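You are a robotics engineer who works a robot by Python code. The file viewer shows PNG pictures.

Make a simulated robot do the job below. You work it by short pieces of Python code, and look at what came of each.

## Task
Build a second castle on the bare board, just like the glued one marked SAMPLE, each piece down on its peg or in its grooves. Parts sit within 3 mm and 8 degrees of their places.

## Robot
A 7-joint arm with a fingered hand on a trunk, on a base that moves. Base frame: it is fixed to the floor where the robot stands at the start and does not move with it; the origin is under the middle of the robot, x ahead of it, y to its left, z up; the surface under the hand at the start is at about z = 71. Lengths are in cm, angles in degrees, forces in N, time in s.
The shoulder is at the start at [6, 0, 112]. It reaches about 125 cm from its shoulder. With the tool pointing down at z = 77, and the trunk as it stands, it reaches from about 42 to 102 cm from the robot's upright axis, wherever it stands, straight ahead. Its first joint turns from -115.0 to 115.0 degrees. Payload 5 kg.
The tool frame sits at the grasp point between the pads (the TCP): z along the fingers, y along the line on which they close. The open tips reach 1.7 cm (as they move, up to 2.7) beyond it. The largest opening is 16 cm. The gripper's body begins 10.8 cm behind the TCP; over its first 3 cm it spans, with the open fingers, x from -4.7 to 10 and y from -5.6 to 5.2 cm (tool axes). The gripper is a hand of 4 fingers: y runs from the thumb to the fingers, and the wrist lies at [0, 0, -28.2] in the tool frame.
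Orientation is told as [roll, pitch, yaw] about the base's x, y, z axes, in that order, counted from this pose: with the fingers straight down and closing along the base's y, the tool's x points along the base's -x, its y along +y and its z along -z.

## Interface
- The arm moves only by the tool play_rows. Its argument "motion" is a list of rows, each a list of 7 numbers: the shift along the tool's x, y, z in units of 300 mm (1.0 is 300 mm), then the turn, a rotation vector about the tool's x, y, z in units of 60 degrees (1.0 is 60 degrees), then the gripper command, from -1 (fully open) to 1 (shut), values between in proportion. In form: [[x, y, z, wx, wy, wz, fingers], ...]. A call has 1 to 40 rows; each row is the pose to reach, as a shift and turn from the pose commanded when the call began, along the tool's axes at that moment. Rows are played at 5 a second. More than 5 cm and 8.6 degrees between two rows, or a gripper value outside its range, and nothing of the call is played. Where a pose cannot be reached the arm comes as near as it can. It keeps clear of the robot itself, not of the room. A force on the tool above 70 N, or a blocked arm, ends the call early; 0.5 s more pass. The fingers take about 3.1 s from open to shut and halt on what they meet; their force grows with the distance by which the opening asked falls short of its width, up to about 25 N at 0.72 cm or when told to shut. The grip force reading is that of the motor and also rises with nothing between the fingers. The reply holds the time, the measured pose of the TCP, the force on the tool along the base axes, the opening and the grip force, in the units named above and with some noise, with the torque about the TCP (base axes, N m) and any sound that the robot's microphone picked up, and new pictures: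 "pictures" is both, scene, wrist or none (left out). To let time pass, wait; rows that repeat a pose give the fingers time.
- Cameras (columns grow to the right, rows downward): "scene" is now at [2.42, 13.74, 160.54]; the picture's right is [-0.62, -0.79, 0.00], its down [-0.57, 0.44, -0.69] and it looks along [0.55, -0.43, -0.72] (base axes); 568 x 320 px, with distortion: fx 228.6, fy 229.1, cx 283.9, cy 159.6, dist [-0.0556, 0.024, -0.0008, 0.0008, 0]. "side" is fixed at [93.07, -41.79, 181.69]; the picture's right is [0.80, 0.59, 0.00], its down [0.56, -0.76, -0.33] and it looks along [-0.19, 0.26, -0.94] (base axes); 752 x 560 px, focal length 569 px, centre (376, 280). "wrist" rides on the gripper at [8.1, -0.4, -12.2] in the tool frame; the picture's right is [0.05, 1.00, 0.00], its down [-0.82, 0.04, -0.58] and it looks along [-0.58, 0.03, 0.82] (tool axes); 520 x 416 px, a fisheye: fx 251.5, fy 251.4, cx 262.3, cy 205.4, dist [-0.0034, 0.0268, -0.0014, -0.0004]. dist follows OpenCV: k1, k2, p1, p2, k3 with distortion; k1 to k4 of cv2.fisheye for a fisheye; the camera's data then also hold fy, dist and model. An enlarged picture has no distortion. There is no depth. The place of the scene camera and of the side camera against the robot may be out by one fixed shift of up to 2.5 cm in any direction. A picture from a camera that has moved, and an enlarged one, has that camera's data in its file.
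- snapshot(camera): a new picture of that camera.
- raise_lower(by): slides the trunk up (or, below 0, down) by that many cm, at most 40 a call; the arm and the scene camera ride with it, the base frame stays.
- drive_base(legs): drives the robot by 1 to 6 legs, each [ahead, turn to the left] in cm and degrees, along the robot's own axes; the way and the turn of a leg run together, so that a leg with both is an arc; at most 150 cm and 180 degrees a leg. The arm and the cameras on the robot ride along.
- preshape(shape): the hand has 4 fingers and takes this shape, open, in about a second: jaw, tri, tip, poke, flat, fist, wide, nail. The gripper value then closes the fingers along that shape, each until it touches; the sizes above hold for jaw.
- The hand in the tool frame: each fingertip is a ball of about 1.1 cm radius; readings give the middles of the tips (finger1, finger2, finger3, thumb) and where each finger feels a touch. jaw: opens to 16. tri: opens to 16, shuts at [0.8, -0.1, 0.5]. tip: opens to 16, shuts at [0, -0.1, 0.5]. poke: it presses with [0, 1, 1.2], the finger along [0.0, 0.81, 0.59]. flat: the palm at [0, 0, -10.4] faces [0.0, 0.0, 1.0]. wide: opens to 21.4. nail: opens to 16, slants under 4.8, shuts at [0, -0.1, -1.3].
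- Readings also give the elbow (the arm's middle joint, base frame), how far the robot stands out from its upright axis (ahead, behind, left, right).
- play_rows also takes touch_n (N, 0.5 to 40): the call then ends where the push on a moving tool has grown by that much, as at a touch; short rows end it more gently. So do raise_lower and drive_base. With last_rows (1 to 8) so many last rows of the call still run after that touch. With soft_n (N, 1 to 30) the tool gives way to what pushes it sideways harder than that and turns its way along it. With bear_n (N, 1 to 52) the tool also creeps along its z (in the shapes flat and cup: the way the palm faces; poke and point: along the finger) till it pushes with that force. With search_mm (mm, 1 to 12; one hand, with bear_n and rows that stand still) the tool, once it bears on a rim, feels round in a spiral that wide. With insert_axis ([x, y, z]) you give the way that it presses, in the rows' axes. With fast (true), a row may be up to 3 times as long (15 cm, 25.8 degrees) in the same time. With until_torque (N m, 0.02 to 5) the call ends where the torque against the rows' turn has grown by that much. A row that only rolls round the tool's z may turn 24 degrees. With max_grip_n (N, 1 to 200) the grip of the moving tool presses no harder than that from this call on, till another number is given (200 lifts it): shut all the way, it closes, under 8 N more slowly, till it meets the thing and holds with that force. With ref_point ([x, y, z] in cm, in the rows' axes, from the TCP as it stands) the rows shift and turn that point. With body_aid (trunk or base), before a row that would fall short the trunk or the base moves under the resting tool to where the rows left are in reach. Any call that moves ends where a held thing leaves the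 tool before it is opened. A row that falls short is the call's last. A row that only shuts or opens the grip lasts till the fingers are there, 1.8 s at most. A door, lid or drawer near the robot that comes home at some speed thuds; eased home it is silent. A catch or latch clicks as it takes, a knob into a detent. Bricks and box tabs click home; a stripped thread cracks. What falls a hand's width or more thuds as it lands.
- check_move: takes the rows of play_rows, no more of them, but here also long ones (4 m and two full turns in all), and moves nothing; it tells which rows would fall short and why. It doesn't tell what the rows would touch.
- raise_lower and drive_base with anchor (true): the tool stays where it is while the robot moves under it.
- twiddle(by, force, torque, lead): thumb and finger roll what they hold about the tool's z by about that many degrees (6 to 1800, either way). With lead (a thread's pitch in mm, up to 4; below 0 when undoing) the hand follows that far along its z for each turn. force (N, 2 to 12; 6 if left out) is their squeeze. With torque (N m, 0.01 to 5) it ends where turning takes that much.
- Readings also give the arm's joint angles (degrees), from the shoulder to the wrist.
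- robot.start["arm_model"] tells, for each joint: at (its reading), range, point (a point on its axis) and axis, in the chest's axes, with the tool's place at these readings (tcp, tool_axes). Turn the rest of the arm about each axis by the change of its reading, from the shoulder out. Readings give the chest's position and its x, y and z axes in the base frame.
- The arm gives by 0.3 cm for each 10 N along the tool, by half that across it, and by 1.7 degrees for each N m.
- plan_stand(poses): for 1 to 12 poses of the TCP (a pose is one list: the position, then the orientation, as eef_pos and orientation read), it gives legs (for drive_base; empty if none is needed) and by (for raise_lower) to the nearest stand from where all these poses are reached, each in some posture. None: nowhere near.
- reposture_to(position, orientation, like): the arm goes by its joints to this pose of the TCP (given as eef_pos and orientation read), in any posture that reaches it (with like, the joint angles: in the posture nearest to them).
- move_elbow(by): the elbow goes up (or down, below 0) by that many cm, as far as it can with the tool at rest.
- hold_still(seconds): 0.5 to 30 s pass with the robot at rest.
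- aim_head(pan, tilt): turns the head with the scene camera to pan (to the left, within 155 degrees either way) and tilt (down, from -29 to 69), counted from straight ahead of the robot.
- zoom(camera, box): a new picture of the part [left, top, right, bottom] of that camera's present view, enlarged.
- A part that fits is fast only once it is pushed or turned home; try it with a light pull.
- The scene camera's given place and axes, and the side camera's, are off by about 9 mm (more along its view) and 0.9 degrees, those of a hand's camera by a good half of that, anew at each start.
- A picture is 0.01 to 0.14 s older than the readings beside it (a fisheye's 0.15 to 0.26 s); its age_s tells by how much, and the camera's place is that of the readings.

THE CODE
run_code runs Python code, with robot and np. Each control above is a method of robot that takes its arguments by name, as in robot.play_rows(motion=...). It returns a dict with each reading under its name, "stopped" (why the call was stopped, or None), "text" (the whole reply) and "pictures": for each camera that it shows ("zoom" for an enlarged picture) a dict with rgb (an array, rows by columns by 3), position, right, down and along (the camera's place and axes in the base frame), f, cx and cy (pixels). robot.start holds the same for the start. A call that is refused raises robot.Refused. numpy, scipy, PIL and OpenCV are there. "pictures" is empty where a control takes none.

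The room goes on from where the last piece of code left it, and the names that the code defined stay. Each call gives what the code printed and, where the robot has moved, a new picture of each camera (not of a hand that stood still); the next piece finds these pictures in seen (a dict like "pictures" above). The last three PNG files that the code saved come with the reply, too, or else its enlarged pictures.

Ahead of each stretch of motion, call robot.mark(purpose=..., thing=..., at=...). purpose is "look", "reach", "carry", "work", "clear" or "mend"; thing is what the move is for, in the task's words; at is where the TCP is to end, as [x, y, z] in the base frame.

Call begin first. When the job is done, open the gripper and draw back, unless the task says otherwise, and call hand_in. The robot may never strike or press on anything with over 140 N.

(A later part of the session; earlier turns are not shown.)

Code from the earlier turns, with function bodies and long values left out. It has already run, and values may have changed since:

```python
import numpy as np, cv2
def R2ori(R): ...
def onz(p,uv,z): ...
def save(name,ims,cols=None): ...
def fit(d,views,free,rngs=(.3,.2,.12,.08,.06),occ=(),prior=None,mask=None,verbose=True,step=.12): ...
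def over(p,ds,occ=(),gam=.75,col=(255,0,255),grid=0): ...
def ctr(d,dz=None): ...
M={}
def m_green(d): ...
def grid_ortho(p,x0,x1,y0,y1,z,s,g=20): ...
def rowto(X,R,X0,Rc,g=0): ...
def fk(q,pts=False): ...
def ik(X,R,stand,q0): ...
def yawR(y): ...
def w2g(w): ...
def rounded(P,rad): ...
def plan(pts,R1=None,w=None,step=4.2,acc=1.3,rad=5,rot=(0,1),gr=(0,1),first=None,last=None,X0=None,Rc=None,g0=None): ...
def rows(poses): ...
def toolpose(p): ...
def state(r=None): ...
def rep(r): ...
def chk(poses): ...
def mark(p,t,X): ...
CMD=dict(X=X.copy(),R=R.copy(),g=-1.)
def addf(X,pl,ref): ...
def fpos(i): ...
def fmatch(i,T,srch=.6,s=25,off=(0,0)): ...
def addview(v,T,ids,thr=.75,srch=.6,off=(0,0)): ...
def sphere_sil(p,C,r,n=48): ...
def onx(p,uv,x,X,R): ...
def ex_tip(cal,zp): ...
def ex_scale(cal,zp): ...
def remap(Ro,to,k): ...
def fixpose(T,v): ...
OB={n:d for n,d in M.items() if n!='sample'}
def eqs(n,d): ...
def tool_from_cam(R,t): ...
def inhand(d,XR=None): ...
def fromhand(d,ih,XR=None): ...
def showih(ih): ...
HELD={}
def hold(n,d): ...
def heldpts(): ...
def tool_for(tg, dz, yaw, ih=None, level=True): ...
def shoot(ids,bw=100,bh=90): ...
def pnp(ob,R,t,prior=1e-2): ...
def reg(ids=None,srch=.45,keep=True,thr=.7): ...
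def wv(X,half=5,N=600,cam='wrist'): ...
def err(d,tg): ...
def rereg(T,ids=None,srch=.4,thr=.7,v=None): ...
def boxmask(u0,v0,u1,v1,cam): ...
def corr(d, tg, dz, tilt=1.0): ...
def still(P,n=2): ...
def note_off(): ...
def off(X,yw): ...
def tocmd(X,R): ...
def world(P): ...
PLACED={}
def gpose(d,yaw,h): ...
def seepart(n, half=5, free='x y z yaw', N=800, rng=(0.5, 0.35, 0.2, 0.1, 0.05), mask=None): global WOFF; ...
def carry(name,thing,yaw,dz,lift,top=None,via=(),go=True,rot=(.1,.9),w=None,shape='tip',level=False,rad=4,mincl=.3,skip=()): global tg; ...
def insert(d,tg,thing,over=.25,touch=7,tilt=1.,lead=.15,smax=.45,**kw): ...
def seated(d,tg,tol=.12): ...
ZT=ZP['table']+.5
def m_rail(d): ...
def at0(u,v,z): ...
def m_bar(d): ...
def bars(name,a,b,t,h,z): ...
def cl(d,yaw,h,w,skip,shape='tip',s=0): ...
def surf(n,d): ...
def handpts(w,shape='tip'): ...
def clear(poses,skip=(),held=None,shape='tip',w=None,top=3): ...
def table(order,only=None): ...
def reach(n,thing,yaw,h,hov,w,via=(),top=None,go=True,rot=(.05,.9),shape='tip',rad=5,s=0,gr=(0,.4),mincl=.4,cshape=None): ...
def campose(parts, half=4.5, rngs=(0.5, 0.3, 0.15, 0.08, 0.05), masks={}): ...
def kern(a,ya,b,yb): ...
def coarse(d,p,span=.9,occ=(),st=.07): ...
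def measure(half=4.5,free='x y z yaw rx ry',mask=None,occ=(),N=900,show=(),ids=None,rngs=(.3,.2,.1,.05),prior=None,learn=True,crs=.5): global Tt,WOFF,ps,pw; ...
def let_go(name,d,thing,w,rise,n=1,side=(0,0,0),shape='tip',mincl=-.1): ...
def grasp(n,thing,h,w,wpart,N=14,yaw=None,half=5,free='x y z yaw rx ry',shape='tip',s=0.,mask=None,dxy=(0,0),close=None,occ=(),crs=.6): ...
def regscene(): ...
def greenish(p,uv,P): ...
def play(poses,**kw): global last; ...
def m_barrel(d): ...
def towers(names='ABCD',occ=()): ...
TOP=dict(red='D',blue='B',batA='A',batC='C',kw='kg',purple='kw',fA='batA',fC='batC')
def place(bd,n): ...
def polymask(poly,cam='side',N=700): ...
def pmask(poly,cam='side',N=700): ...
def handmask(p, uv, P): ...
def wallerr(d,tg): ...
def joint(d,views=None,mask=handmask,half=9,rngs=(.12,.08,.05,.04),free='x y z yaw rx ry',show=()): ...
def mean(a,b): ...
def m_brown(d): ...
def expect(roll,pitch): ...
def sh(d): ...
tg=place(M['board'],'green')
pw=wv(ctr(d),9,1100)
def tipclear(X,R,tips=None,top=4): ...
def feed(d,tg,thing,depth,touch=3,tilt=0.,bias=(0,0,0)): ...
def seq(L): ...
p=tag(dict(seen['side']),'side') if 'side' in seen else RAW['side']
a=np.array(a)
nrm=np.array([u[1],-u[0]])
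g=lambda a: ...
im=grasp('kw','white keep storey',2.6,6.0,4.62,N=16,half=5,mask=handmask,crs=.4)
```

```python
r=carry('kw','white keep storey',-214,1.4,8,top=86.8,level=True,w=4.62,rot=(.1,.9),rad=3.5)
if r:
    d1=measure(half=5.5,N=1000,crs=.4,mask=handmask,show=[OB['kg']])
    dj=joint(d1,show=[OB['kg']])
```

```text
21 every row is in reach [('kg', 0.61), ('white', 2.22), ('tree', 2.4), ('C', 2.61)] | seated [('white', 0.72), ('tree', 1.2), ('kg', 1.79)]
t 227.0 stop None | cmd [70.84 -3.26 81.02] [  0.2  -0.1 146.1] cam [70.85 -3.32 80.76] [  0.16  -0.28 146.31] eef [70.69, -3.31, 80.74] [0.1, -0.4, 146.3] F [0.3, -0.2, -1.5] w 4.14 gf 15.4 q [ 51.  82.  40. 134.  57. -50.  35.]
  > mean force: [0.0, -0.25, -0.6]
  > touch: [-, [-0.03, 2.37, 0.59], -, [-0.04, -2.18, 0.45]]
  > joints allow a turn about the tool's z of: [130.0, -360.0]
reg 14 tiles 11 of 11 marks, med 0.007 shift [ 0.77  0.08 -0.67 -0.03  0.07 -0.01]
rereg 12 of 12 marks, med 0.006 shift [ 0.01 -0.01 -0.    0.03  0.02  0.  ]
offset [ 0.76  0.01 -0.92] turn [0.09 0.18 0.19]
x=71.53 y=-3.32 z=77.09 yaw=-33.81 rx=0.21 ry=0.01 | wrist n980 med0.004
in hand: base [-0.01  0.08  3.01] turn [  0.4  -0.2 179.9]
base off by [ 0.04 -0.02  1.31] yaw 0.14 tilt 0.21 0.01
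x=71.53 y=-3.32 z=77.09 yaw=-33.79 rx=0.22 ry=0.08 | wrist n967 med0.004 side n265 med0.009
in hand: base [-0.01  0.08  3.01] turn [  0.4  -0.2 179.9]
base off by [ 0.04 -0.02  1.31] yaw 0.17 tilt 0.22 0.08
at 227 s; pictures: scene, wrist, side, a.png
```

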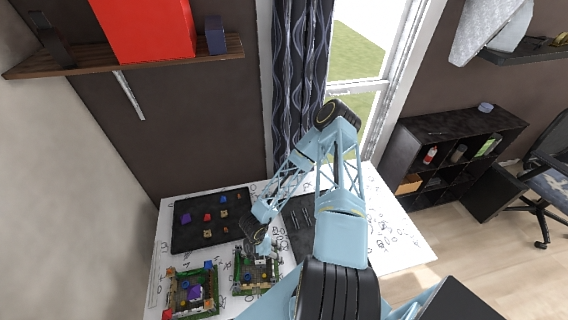

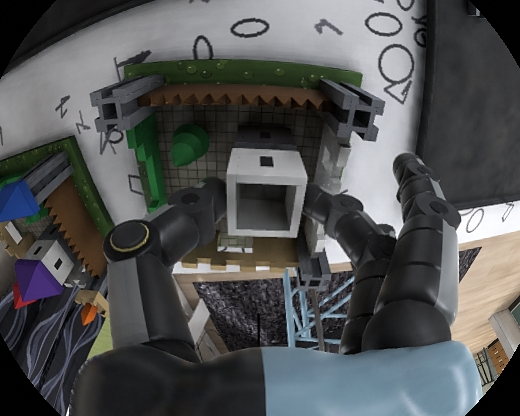

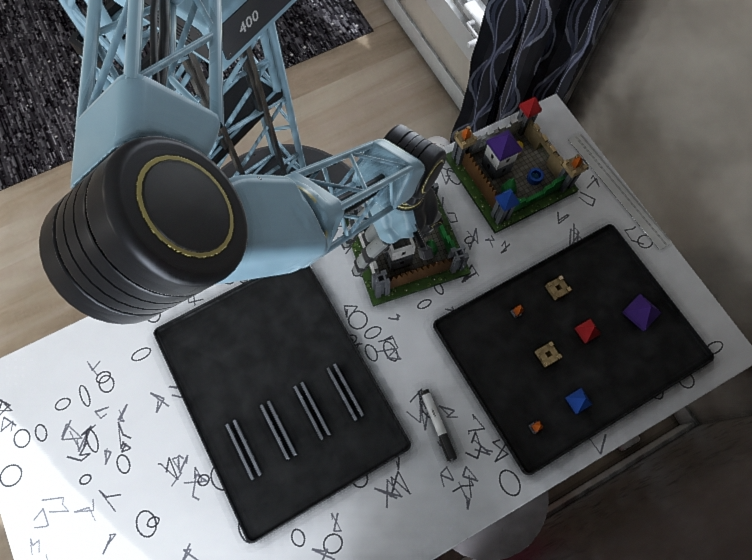

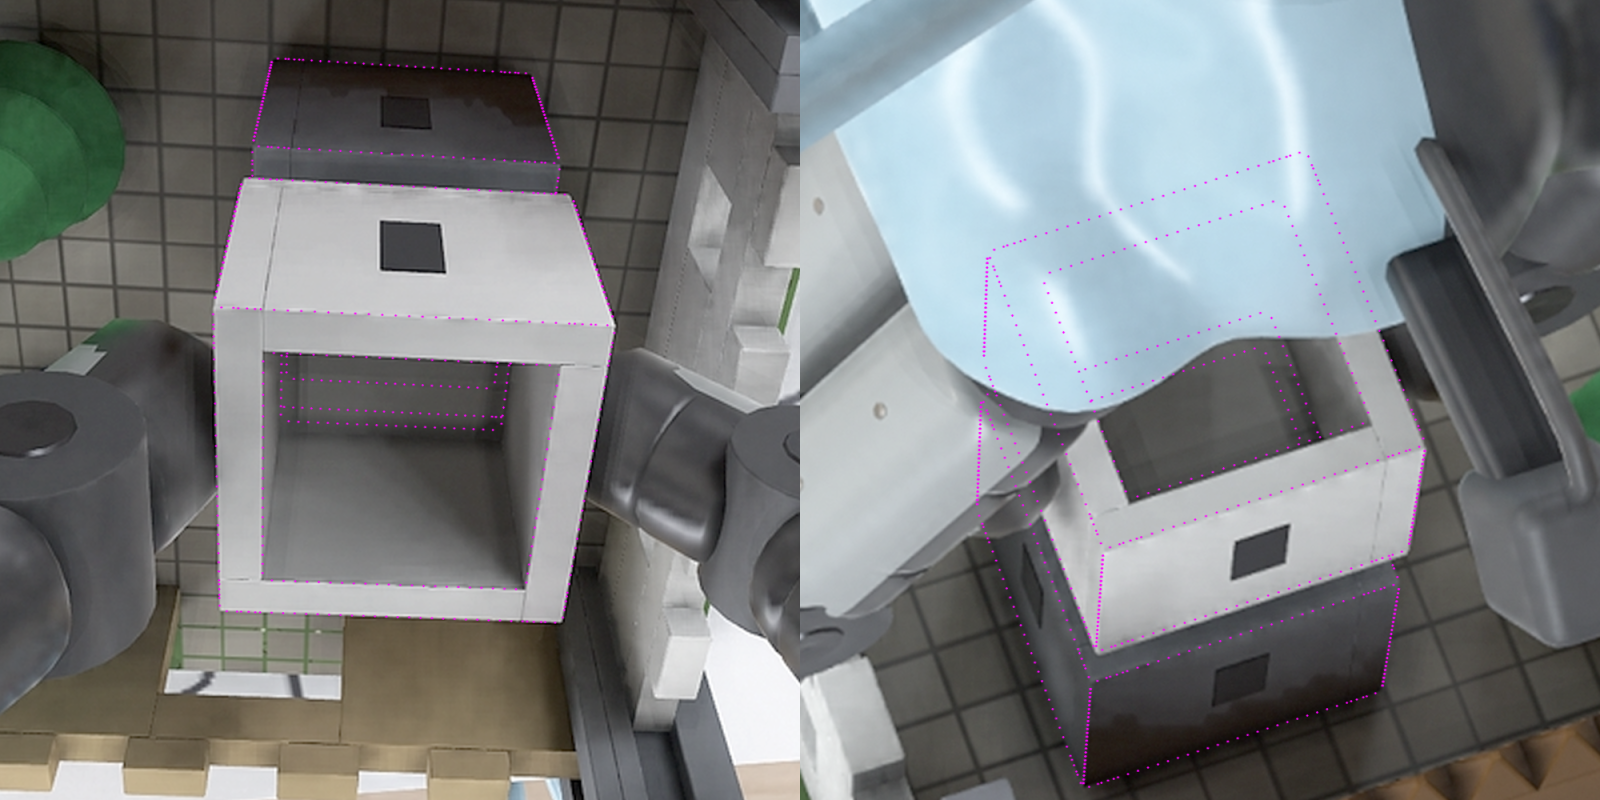

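```python
r=insert(dj,tg,'white keep storey',lead=.12,over=.22,touch=6,tilt=0)
d2=measure(half=5.5,N=1000,crs=.2,mask=handmask,show=[OB['kg']],learn=False); seated(d2,tg)
```

```text
base off by [ 0.04 -0.02  1.31] yaw 0.17 tilt 0.22 0.08
t 229.2 stop stopped in row 8: the force on the tool changed by as much as was asked; the commanded pose now lies on the row's line, as far along as the tool got | cmd [70.8  -3.24 79.69] [  0.2  -0.1 145.9] cam [70.76 -3.24 79.54] [  0.16  -0.32 146.31] eef [70.84, -3.07, 79.5] [0.2, -0.4, 146.3] F [0.1, 0.1, 1.4] w 4.14 gf 16.4 q [ 50.  83.  39. 133.  56. -50.  36.]
  > touch: [-, [0.01, 2.38, 0.57], -, [0.08, -2.27, 0.4]]
  > joints allow a turn about the tool's z of: [120.0, -360.0]
  > stopped in row 8: the force on the tool changed by as much as was asked; the commanded pose now lies on the row's line, as far along as the tool got
reg 15 tiles 9 of 9 marks, med 0.008 shift [ 0.82  0.06 -0.75 -0.11  0.01 -0.02]
rereg 10 of 10 marks, med 0.009 shift [ 0.   -0.02 -0.    0.03  0.01  0.01]
x=71.51 y=-3.28 z=75.79 yaw=-33.86 rx=-0.08 ry=-0.09 | wrist n986 med0.004
in hand: base [-0.    0.09  2.99] turn [  0.2  -0.4 179.8]
base off by [0.03 0.01 0.01] yaw 0.10 tilt -0.08 -0.09
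seated
at 229 s; pictures: scene, wrist, side, a.png
```

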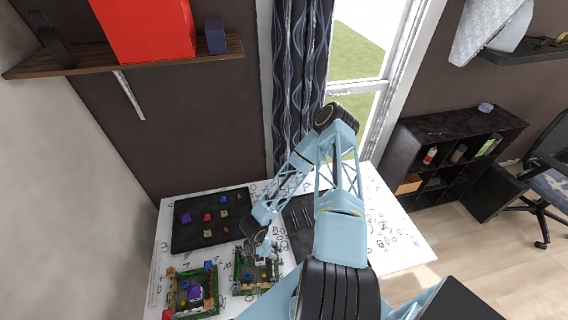

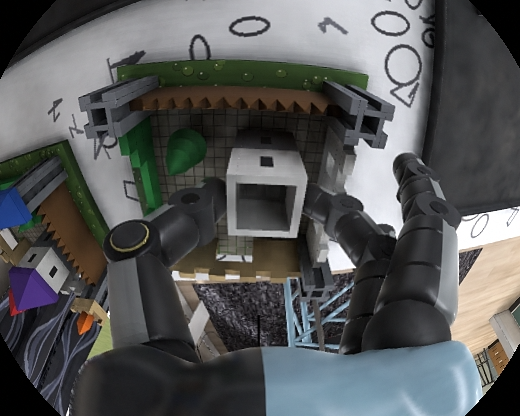

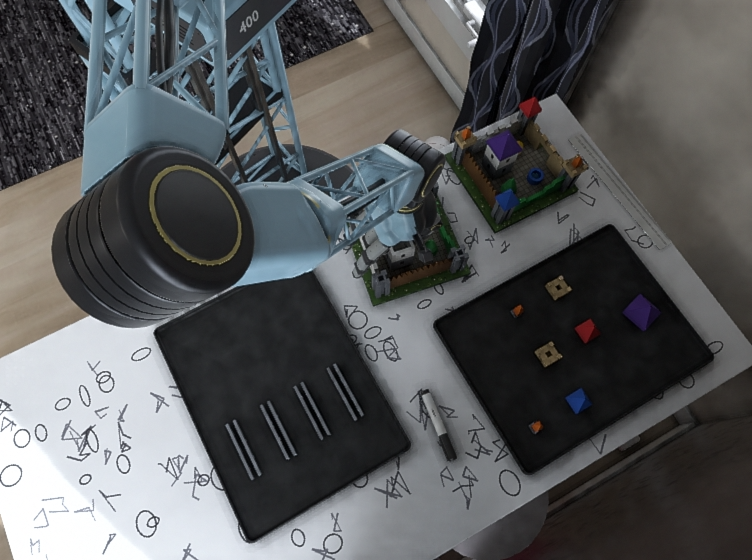

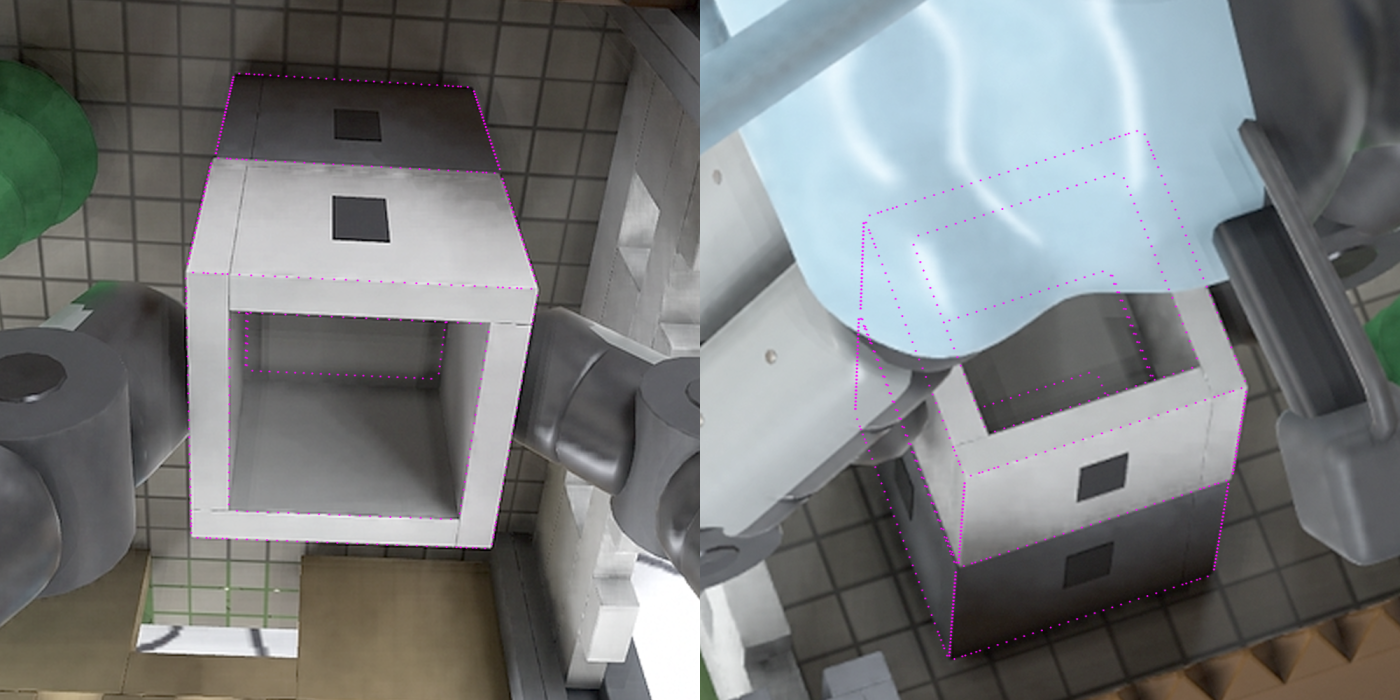

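```python
r=let_go('kw',dict(d2,z=tg['z'],rx=0,ry=0,zc=0),'white keep storey',5.8,4.0)
if r:
    r=reach('bat1','battlement',-203.7,.78,3.6,4.9,via=[CMD['X']+[2,0,1.2]],top=83.5)
if r:
    im,e=seepart('bat1',half=4,free='x y z yaw',N=900,mask=handmask)
    n='kw'; p=wv(ctr(OB[n]),5,900,'side'); e=fit(OB[n],[p],'x y yaw',rngs=(.12,.06,.04),step=.06); err(e,place(M['board'],n))
    save('a',[cv2.resize(x,(800,800),interpolation=cv2.INTER_AREA) for x in (im,over(p,e))])
```

```text
clear [('kw', 0.43), ('white', 1.43), ('tree', 1.68)] every row is in reach
t 231.5 stop None | cmd [70.8  -3.24 83.69] [  0.2  -0.1 145.9] cam [71.   -3.34 83.59] [  0.12  -0.25 146.34] eef [70.82, -3.26, 83.34] [0.1, -0.4, 146.3] F [0.1, -0.1, -0.7] w 5.9 gf 0.0 q [ 51.  78.  41. 136.  59. -49.  35.]
  > joints allow a turn about the tool's z of: [150.0, -360.0]
15 every row is in reach [('bat1', 2.15), ('kw', 2.2), ('tray', 3.98)] at grasp [('tray', 0.37), ('rimF1_2', 2.48), ('rimF1_1', 2.51)]
t 234.8 stop None | cmd [105.58  -2.9   77.63] [  0.    0.  156.3] cam [105.6   -2.57  77.2 ] [ -0.02  -0.46 156.29] eef [105.41, -2.67, 77.16] [-0.1, -0.3, 156.2] F [-0.7, -0.9, -0.4] w 4.98 gf 0.0 q [ 34.  89.  48.  84.  98. -49. -20.]
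  > mean force: [-0.22, -0.24, -0.34]
  > joints allow a turn about the tool's z of: [230.0, -150.0]
x=106.52 y=-2.63 z=71.78 yaw=-23.73 | wrist n269 med0.004
shift [-0.03  0.01 -0.04] yaw 0.04
offset [ 0.84  0.19 -1.1 ] turn [ 0.2   0.41 -0.01]
x=71.53 y=-3.26 yaw=-35.45 | side n113 med0.014
base off by [0.05 0.04 0.  ] yaw -1.49 tilt 0.00 0.00
at 235 s; pictures: scene, wrist, side, a.png
```

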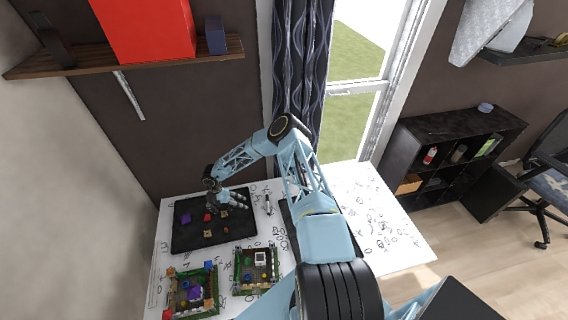

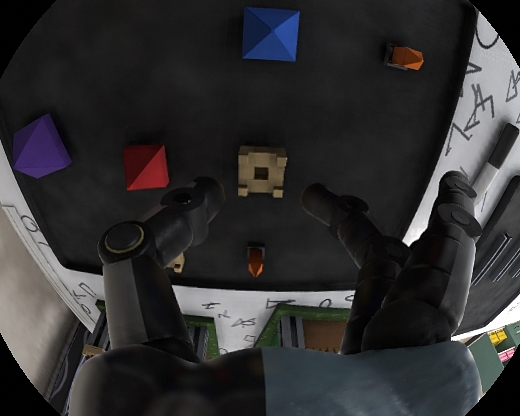

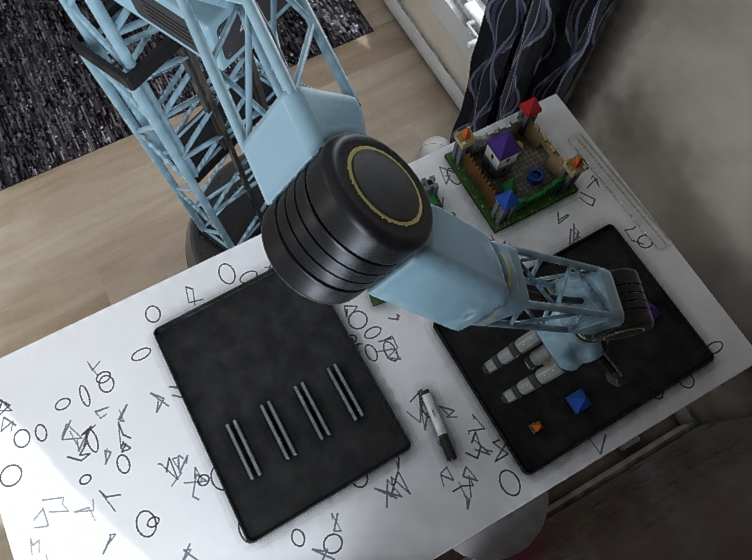

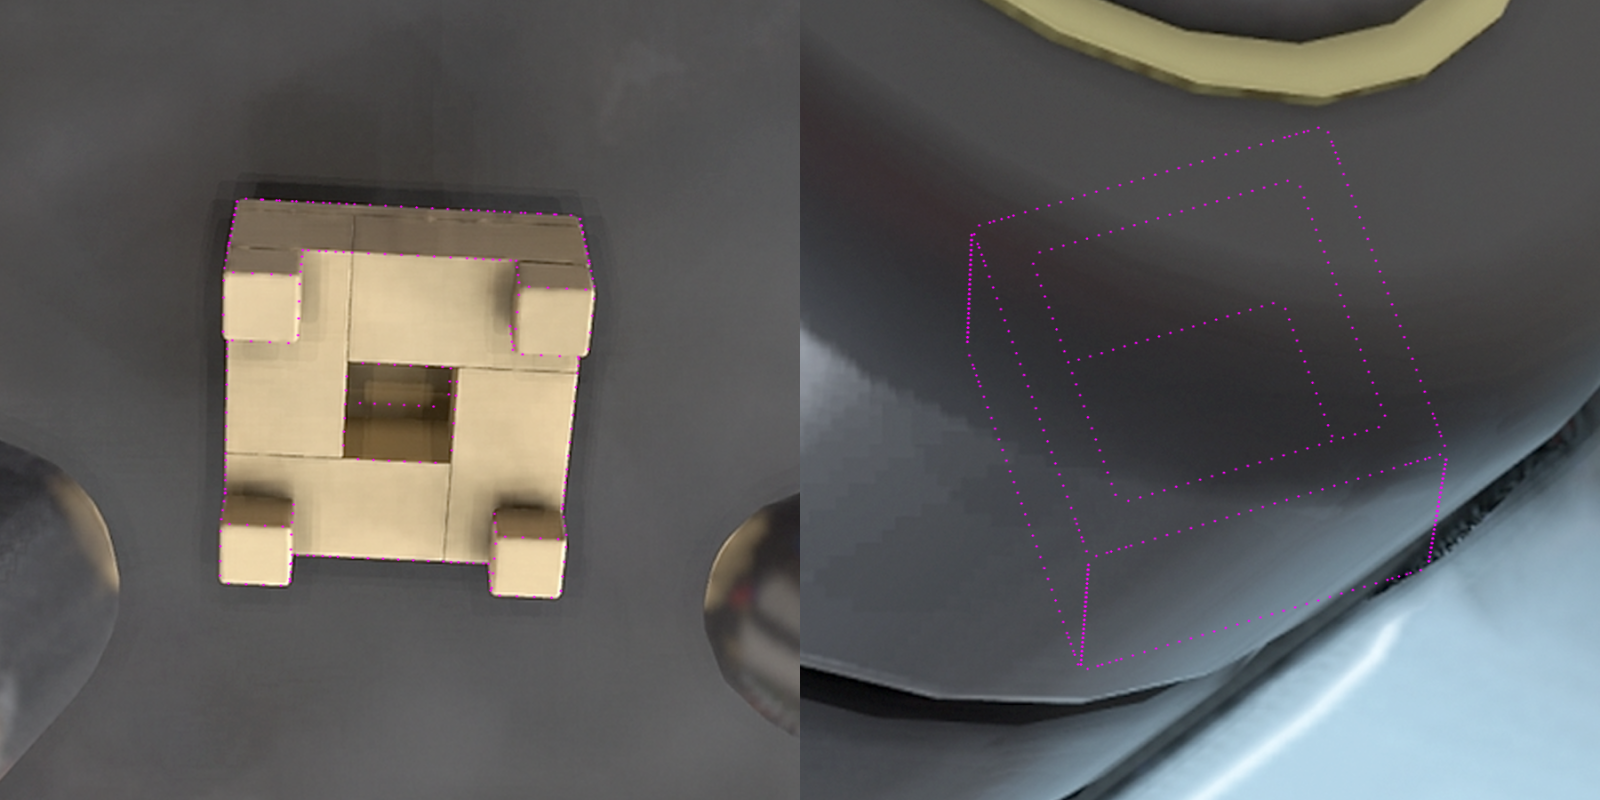

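```python
im=grasp('bat1','battlement',.76,4.5,3.41,N=14,half=4,mask=handmask,crs=.4,dxy=(0,-.1))
save('a',[im])
HELD['d'].update(peg=.85,pegw=1.0)
carry('batC','battlement',-214,1.4,7,top=85,level=True,go=False,w=3.41,rot=(.15,.9),rad=3.5)
```

```text
way down [('tray', 0.35), ('bat1', 0.45), ('rimF1_2', 2.54)]
t 237.2 stop None | cmd [105.65  -2.81  74.05] [  0.    0.  156.3] cam [105.69  -2.64  73.6 ] [ -0.12  -0.34 156.18] eef [105.54, -2.69, 73.51] [-0.1, -0.3, 156.2] F [-0.2, -0.1, -0.3] w 2.92 gf 14.2 q [ 33.  92.  47.  80.  97. -48. -21.]
  > mean force: [0.2, -0.25, 0.28]
  > touch: [-, [0.0, 1.68, 0.69], -, [0.03, -1.71, 0.36]]
  > joints allow a turn about the tool's z of: [230.0, -150.0]
[[3.03, 11.86, -0.94], [-0.07, 2.51, 0.6], [-3.03, 11.87, -0.84], [0.05, -2.92, 0.37]]
x=106.50 y=-2.59 z=71.72 yaw=-23.86 rx=0.31 ry=0.01 | wrist n256 med0.004
in hand: base [-0.   -0.04  1.22] turn [  0.2  -0.2 180. ]
15 every row is in reach [('C', 0.57), ('kw', 2.37), ('brown', 2.49), ('white', 2.97)] | seated [('C', 1.04), ('brown', 1.06), ('kw', 2.18)]
NOT PLAYED
at 237 s; pictures: scene, wrist, side, a.png
```

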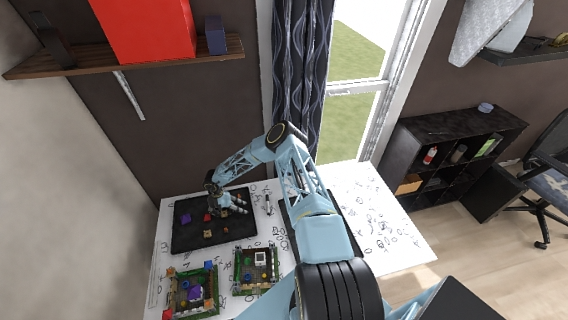

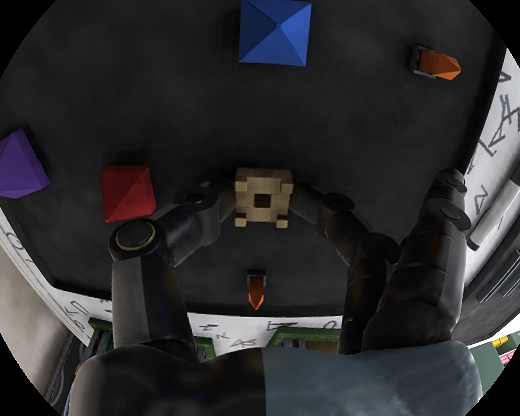

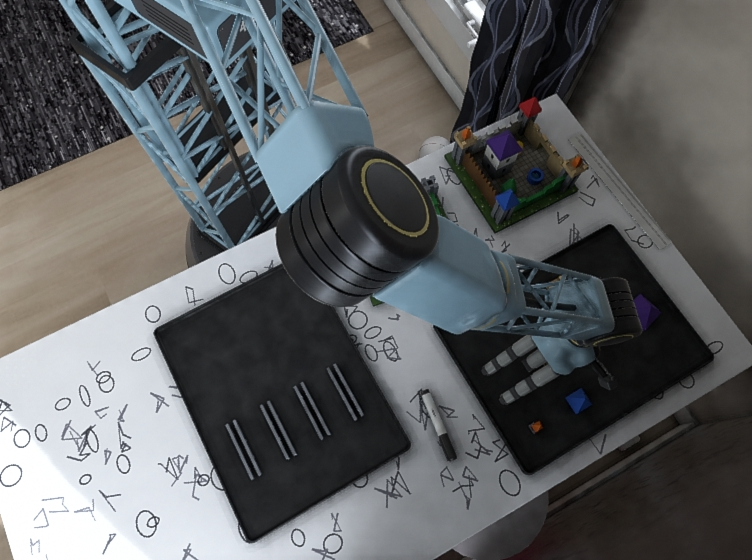

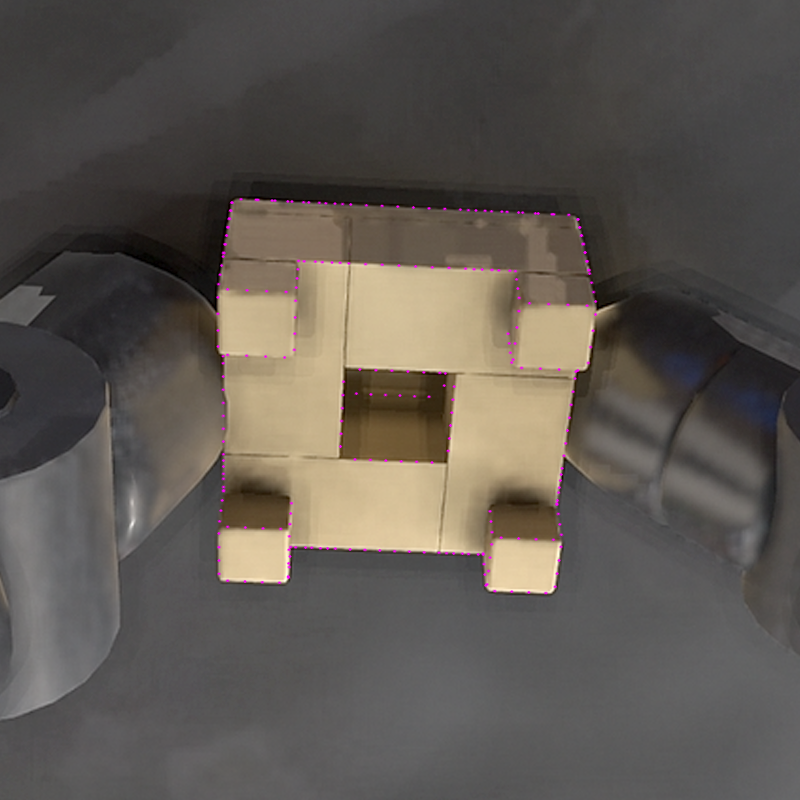

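```python
r=carry('batC','battlement',-214,1.4,7,top=85,level=True,w=3.41,rot=(.15,.9),rad=3.5)
if r:
    d1=measure(half=4.5,N=1000,crs=.4,mask=handmask,show=[OB['C']])
    dj=joint(d1,show=[OB['C']])
```

```text
15 every row is in reach [('C', 0.57), ('kw', 2.37), ('brown', 2.49), ('white', 2.97)] | seated [('C', 1.04), ('brown', 1.06), ('kw', 2.18)]
t 240.3 stop None | cmd [ 72.15 -11.22  82.09] [  0.2  -0.2 145.7] cam [ 72.2  -11.25  81.84] [  0.21  -0.42 145.82] eef [72.1, -11.39, 81.71] [0.2, -0.3, 145.7] F [0.4, 0.1, -0.5] w 3.0 gf 14.0 q [ 58.  76.  38. 132.  62. -44.  24.]
  > mean force: [0.25, -0.42, -0.1]
  > touch: [-, [-0.05, 1.58, 0.6], -, [0.02, -1.79, 0.44]]
  > joints allow a turn about the tool's z of: [170.0, -360.0]
reg 11 tiles 10 of 10 marks, med 0.009 shift [ 0.74 -0.14 -0.69 -0.06 -0.15 -0.03]
rereg 11 of 11 marks, med 0.008 shift [-0.01 -0.    0.    0.   -0.01  0.01]
offset [ 0.82 -0.18 -0.97] turn [0.03 0.04 0.08]
x=72.99 y=-11.38 z=79.98 yaw=-34.32 rx=0.72 ry=-0.65 | wrist n627 med0.004
in hand: base [ 0.01 -0.05  1.14] turn [  1.1  -0.4 179.9]
base off by [ 0.03 -0.21  1.4 ] yaw 0.00 tilt 0.72 -0.65
x=72.99 y=-11.38 z=79.98 yaw=-34.33 rx=0.77 ry=-0.68 | wrist n622 med0.004 side n9 med0.004
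in hand: base [ 0.01 -0.05  1.14] turn [  1.2  -0.4 179.9]
base off by [ 0.03 -0.21  1.4 ] yaw -0.01 tilt 0.77 -0.68
at 240 s; pictures: scene, wrist, side, a.png
```

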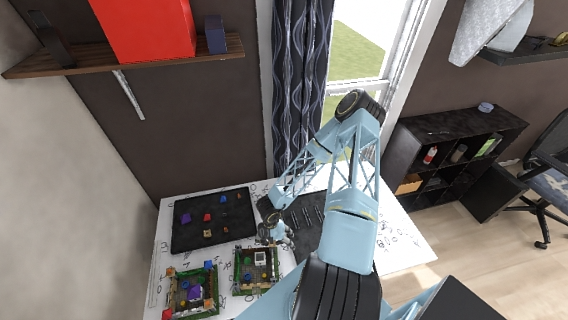

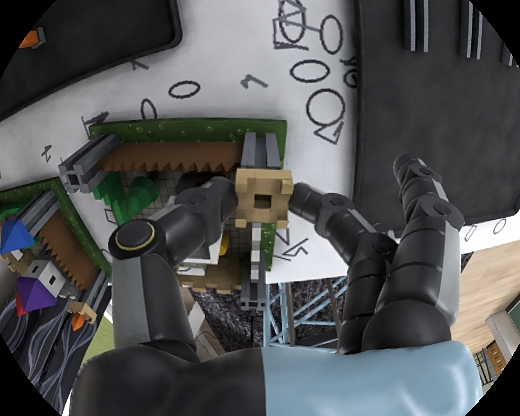

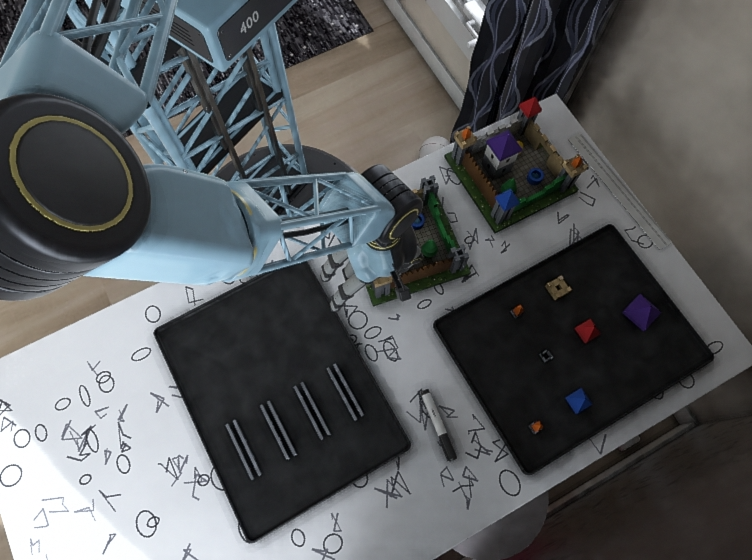

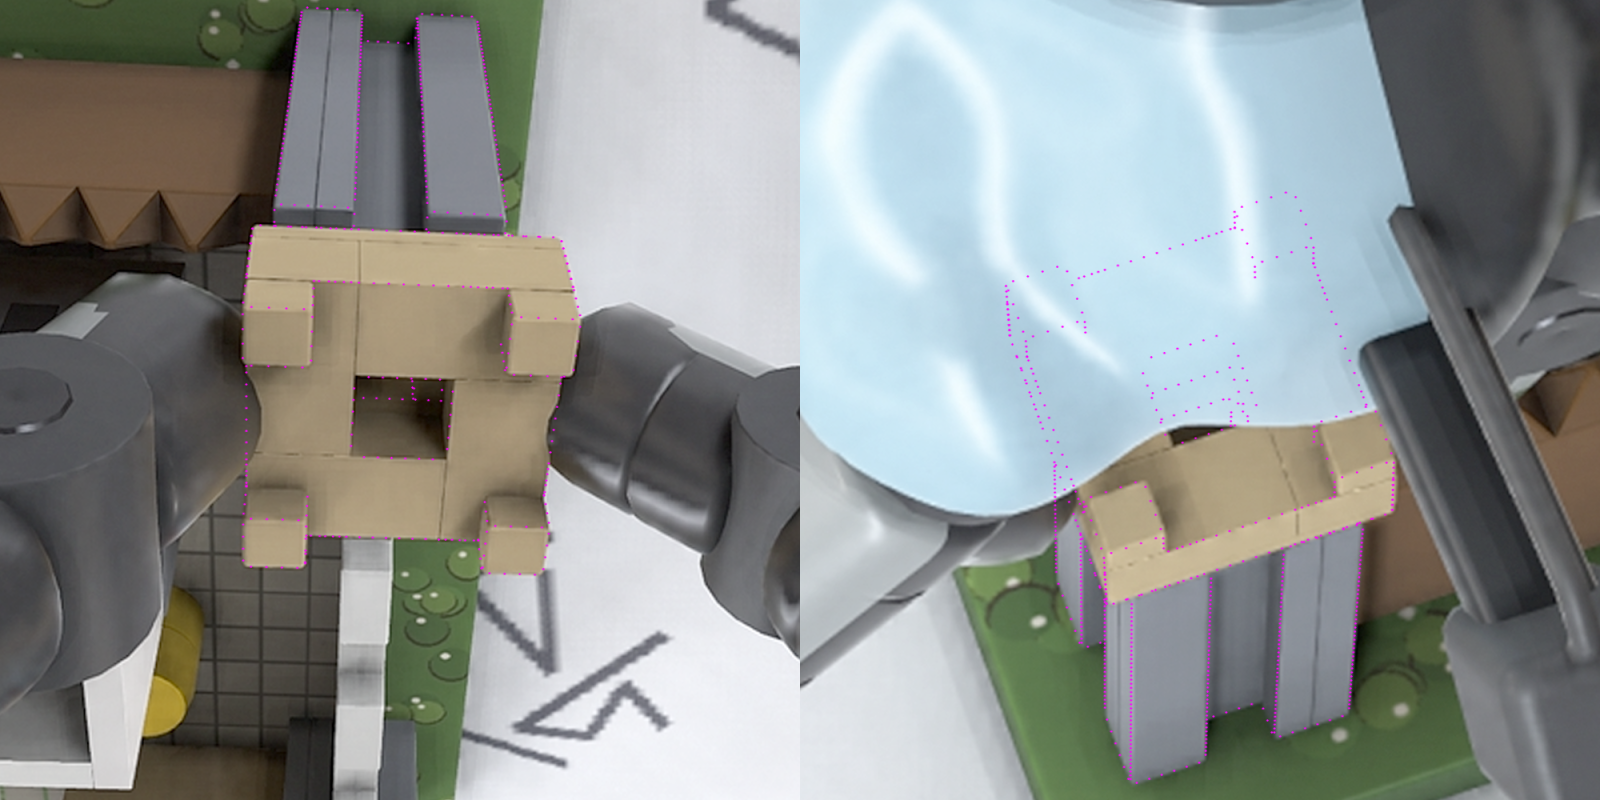

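```python
def near(d,thing,h,**kw):
    e=err(d,tg); X1,R1=corr(d,tg,e[2],0); dz=e[2]-h
    mark('carry',thing,X1-[0,0,e[2]]+off(X1,R2ori(R1)[2]))
    return play(still([(X1-[0,0,dz*.4],R1,CMD['g']),(X1-[0,0,dz],R1,CMD['g'])],2),**kw)
r=near(d1,'battlement',1.08)
d2=measure(half=4.5,N=1000,crs=.2,mask=handmask,show=[OB['C']],learn=False)
eC=fit(OB['C'],[pw],'x y',rngs=(.1,.05,.04),step=.06,occ=[d2,OB['brown']],mask=handmask); print(eC['x']-OB['C']['x'],eC['y']-OB['C']['y'])
```

```text
base off by [ 0.03 -0.21  1.4 ] yaw 0.00 tilt 0.72 -0.65
t 241.2 stop None | cmd [ 72.12 -11.01  81.77] [  0.2  -0.2 145.7] cam [ 72.18 -11.2   81.45] [  0.17  -0.4  145.86] eef [72.05, -11.04, 81.4] [0.2, -0.4, 145.9] F [-0.7, -0.9, -0.9] w 3.0 gf 14.1 q [ 58.  77.  38. 132.  61. -44.  24.]
  > mean force: [-0.01, -0.5, -0.25]
  > touch: [-, [-0.07, 1.58, 0.61], -, [0.05, -1.83, 0.4]]
  > joints allow a turn about the tool's z of: [170.0, -360.0]
reg 12 tiles 11 of 11 marks, med 0.010 shift [ 0.77  0.08 -0.62 -0.07 -0.01  0.  ]
rereg 13 of 13 marks, med 0.007 shift [-0.01  0.01  0.01 -0.02 -0.03  0.01]
x=72.96 y=-11.11 z=79.69 yaw=-34.22 rx=0.71 ry=-0.52 | wrist n617 med0.004
in hand: base [ 0.01 -0.04  1.14] turn [  1.1  -0.3 179.9]
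base off by [0.   0.06 1.11] yaw 0.11 tilt 0.71 -0.52
x=72.94 y=-11.14 | wrist n537 med0.004
-0.02049832394288842 0.014067317513033473
at 241 s; pictures: scene, wrist, side, a.png
```

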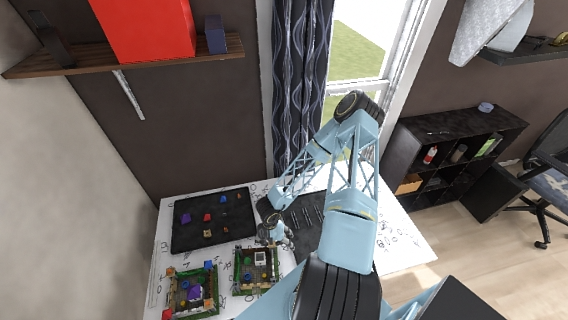

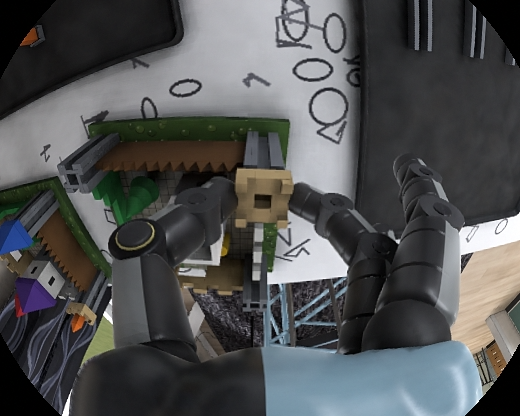

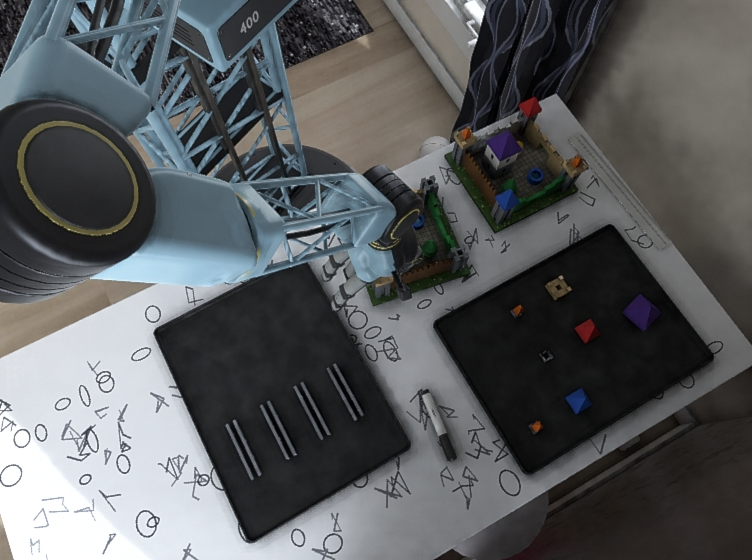

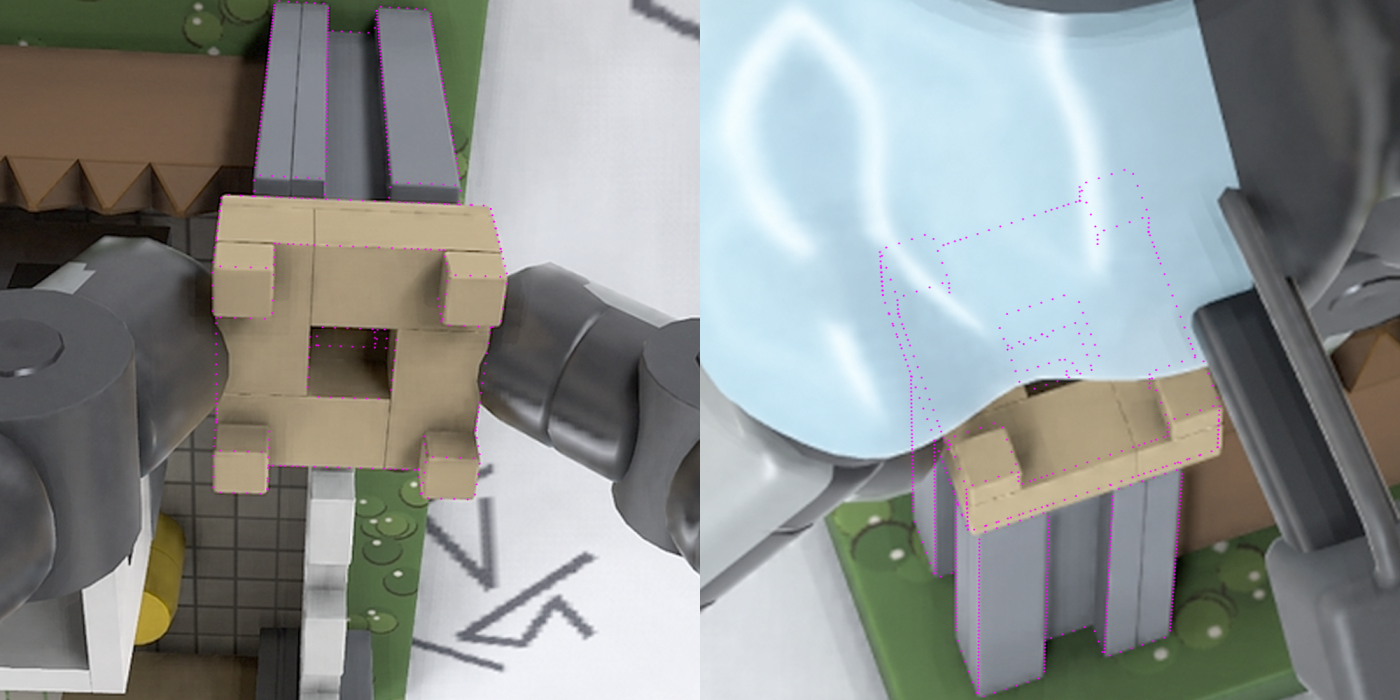

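```python
r=insert(d2,tg,'battlement',lead=.1,over=.22,touch=5,tilt=0)
d3=measure(half=4.5,N=1000,crs=.2,mask=handmask,show=[OB['C']],learn=False); seated(d3,tg)
```

```text
base off by [0.   0.06 1.11] yaw 0.11 tilt 0.71 -0.52
t 243.3 stop stopped in row 8: the force on the tool changed by as much as was asked; the commanded pose now lies on the row's line, as far along as the tool got | cmd [ 72.12 -11.07  80.49] [  0.2  -0.2 145.6] cam [ 72.3  -11.09  80.34] [  0.18  -0.35 145.88] eef [72.07, -11.05, 80.53] [0.2, -0.4, 145.9] F [-0.8, -1.0, 1.6] w 3.02 gf 14.2 q [ 57.  78.  37. 131.  60. -44.  25.]
  > touch: [-, [0.01, 1.52, 0.56], -, [0.07, -1.84, 0.36]]
  > joints allow a turn about the tool's z of: [170.0, -360.0]
  > stopped in row 8: the force on the tool changed by as much as was asked; the commanded pose now lies on the row's line, as far along as the tool got
reg 13 tiles 10 of 10 marks, med 0.008 shift [ 0.64 -0.02 -0.65 -0.05  0.06 -0.02]
rereg 11 of 11 marks, med 0.005 shift [-0. -0. -0.  0.  0. -0.]
x=72.95 y=-11.09 z=78.60 yaw=-34.26 rx=0.08 ry=-0.15 | wrist n633 med0.005
in hand: base [ 0.01 -0.04  1.1 ] turn [  0.4  -0.5 179.9]
base off by [-0.02  0.07  0.01] yaw 0.06 tilt 0.08 -0.15
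seated
at 243 s; pictures: scene, wrist, side, a.png
```

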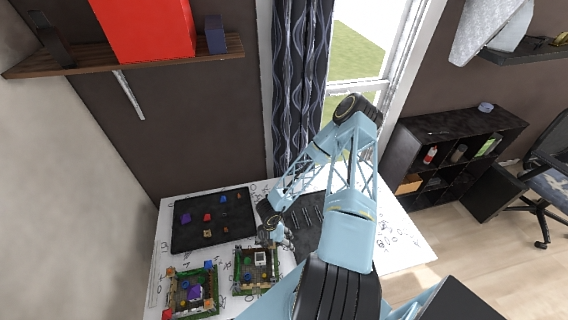

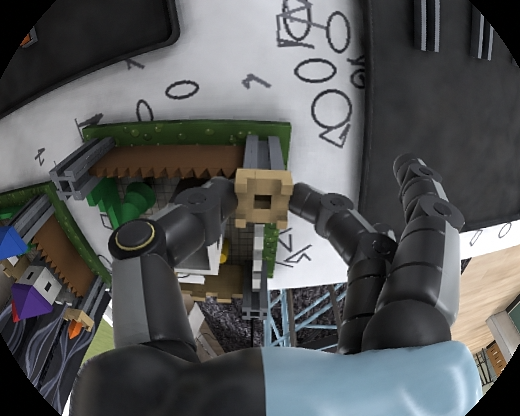

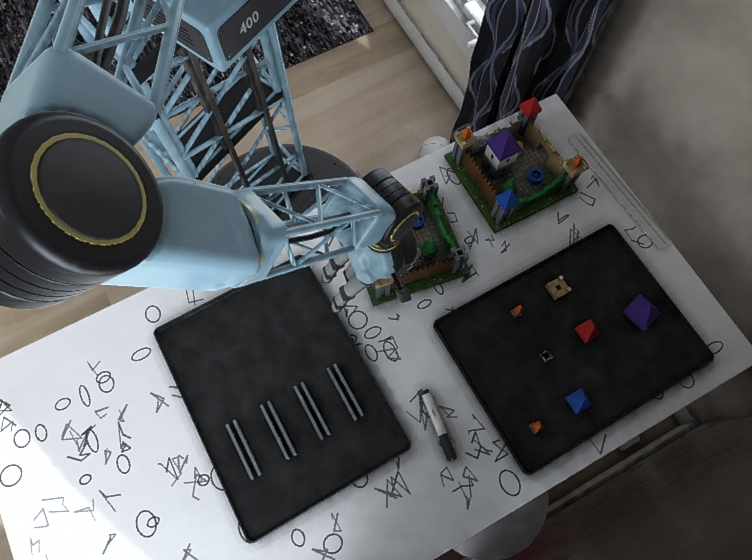

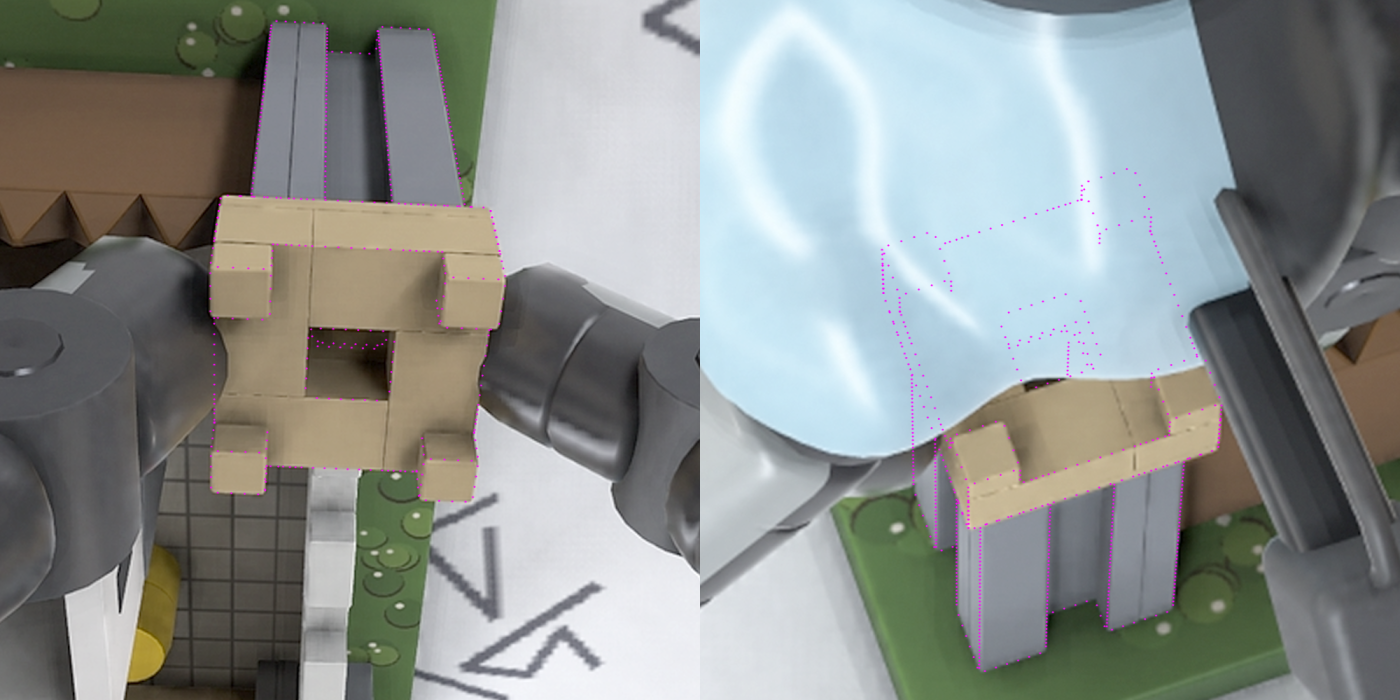

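```python
for n in ['bat1','bat2','red','blue','f1','f2']:
    OB['hold_'+n]=dict(m_=m_bar,x=M[n]['x'],y=M[n]['y'],z=ZT,yaw=M[n]['yaw'],L=1.85,t=1.85,h=.8)
r=let_go('batC',dict(d3,z=tg['z'],rx=0,ry=0,zc=0),'battlement',4.8,3.2)
if r:
    r=reach('red','red roof',-203.7,.62,3.6,4.9,via=[CMD['X']+[2,0,.9]],top=83.5)
if r:
    im,e=seepart('red',half=4.5,free='x y z yaw',N=900,mask=handmask); save('a',[im])
```

```text
clear [('batC', 0.64), ('C', 1.16), ('brown', 1.49)] every row is in reach
t 245.5 stop None | cmd [ 72.12 -11.07  83.69] [  0.2  -0.2 145.6] cam [ 72.31 -11.02  83.59] [  0.13  -0.29 145.77] eef [72.08, -10.92, 83.57] [0.2, -0.3, 145.8] F [-0.2, 0.5, 0.1] w 4.8 gf 0.0 q [ 57.  74.  39. 133.  63. -43.  24.]
  > joints allow a turn about the tool's z of: [170.0, -360.0]
16 every row is in reach [('batC', 1.32), ('red', 1.99), ('C', 3.1)] at grasp [('tray', 0.19), ('hold_bat1', 1.19), ('hold_red', 1.57)]
t 248.8 stop None | cmd [109.45   5.79  77.51] [  0.    0.  156.3] cam [109.47   5.97  77.23] [ -0.05  -0.17 156.43] eef [109.31, 6.11, 77.23] [0.0, -0.1, 156.3] F [0.1, 0.3, -0.2] w 4.81 gf 0.1 q [ 25.  90.  51.  76. 101. -52. -19.]
  > mean force: [0.18, 0.24, -0.32]
  > joints allow a turn about the tool's z of: [220.0, -150.0]
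x=110.39 y=6.02 z=71.50 yaw=-23.71 | wrist n239 med0.008
shift [-0.07  0.07  0.22] yaw -0.0
offset [ 0.77  0.28 -0.91] turn [0.11 0.14 0.13]
at 249 s; pictures: scene, wrist, side, a.png
```

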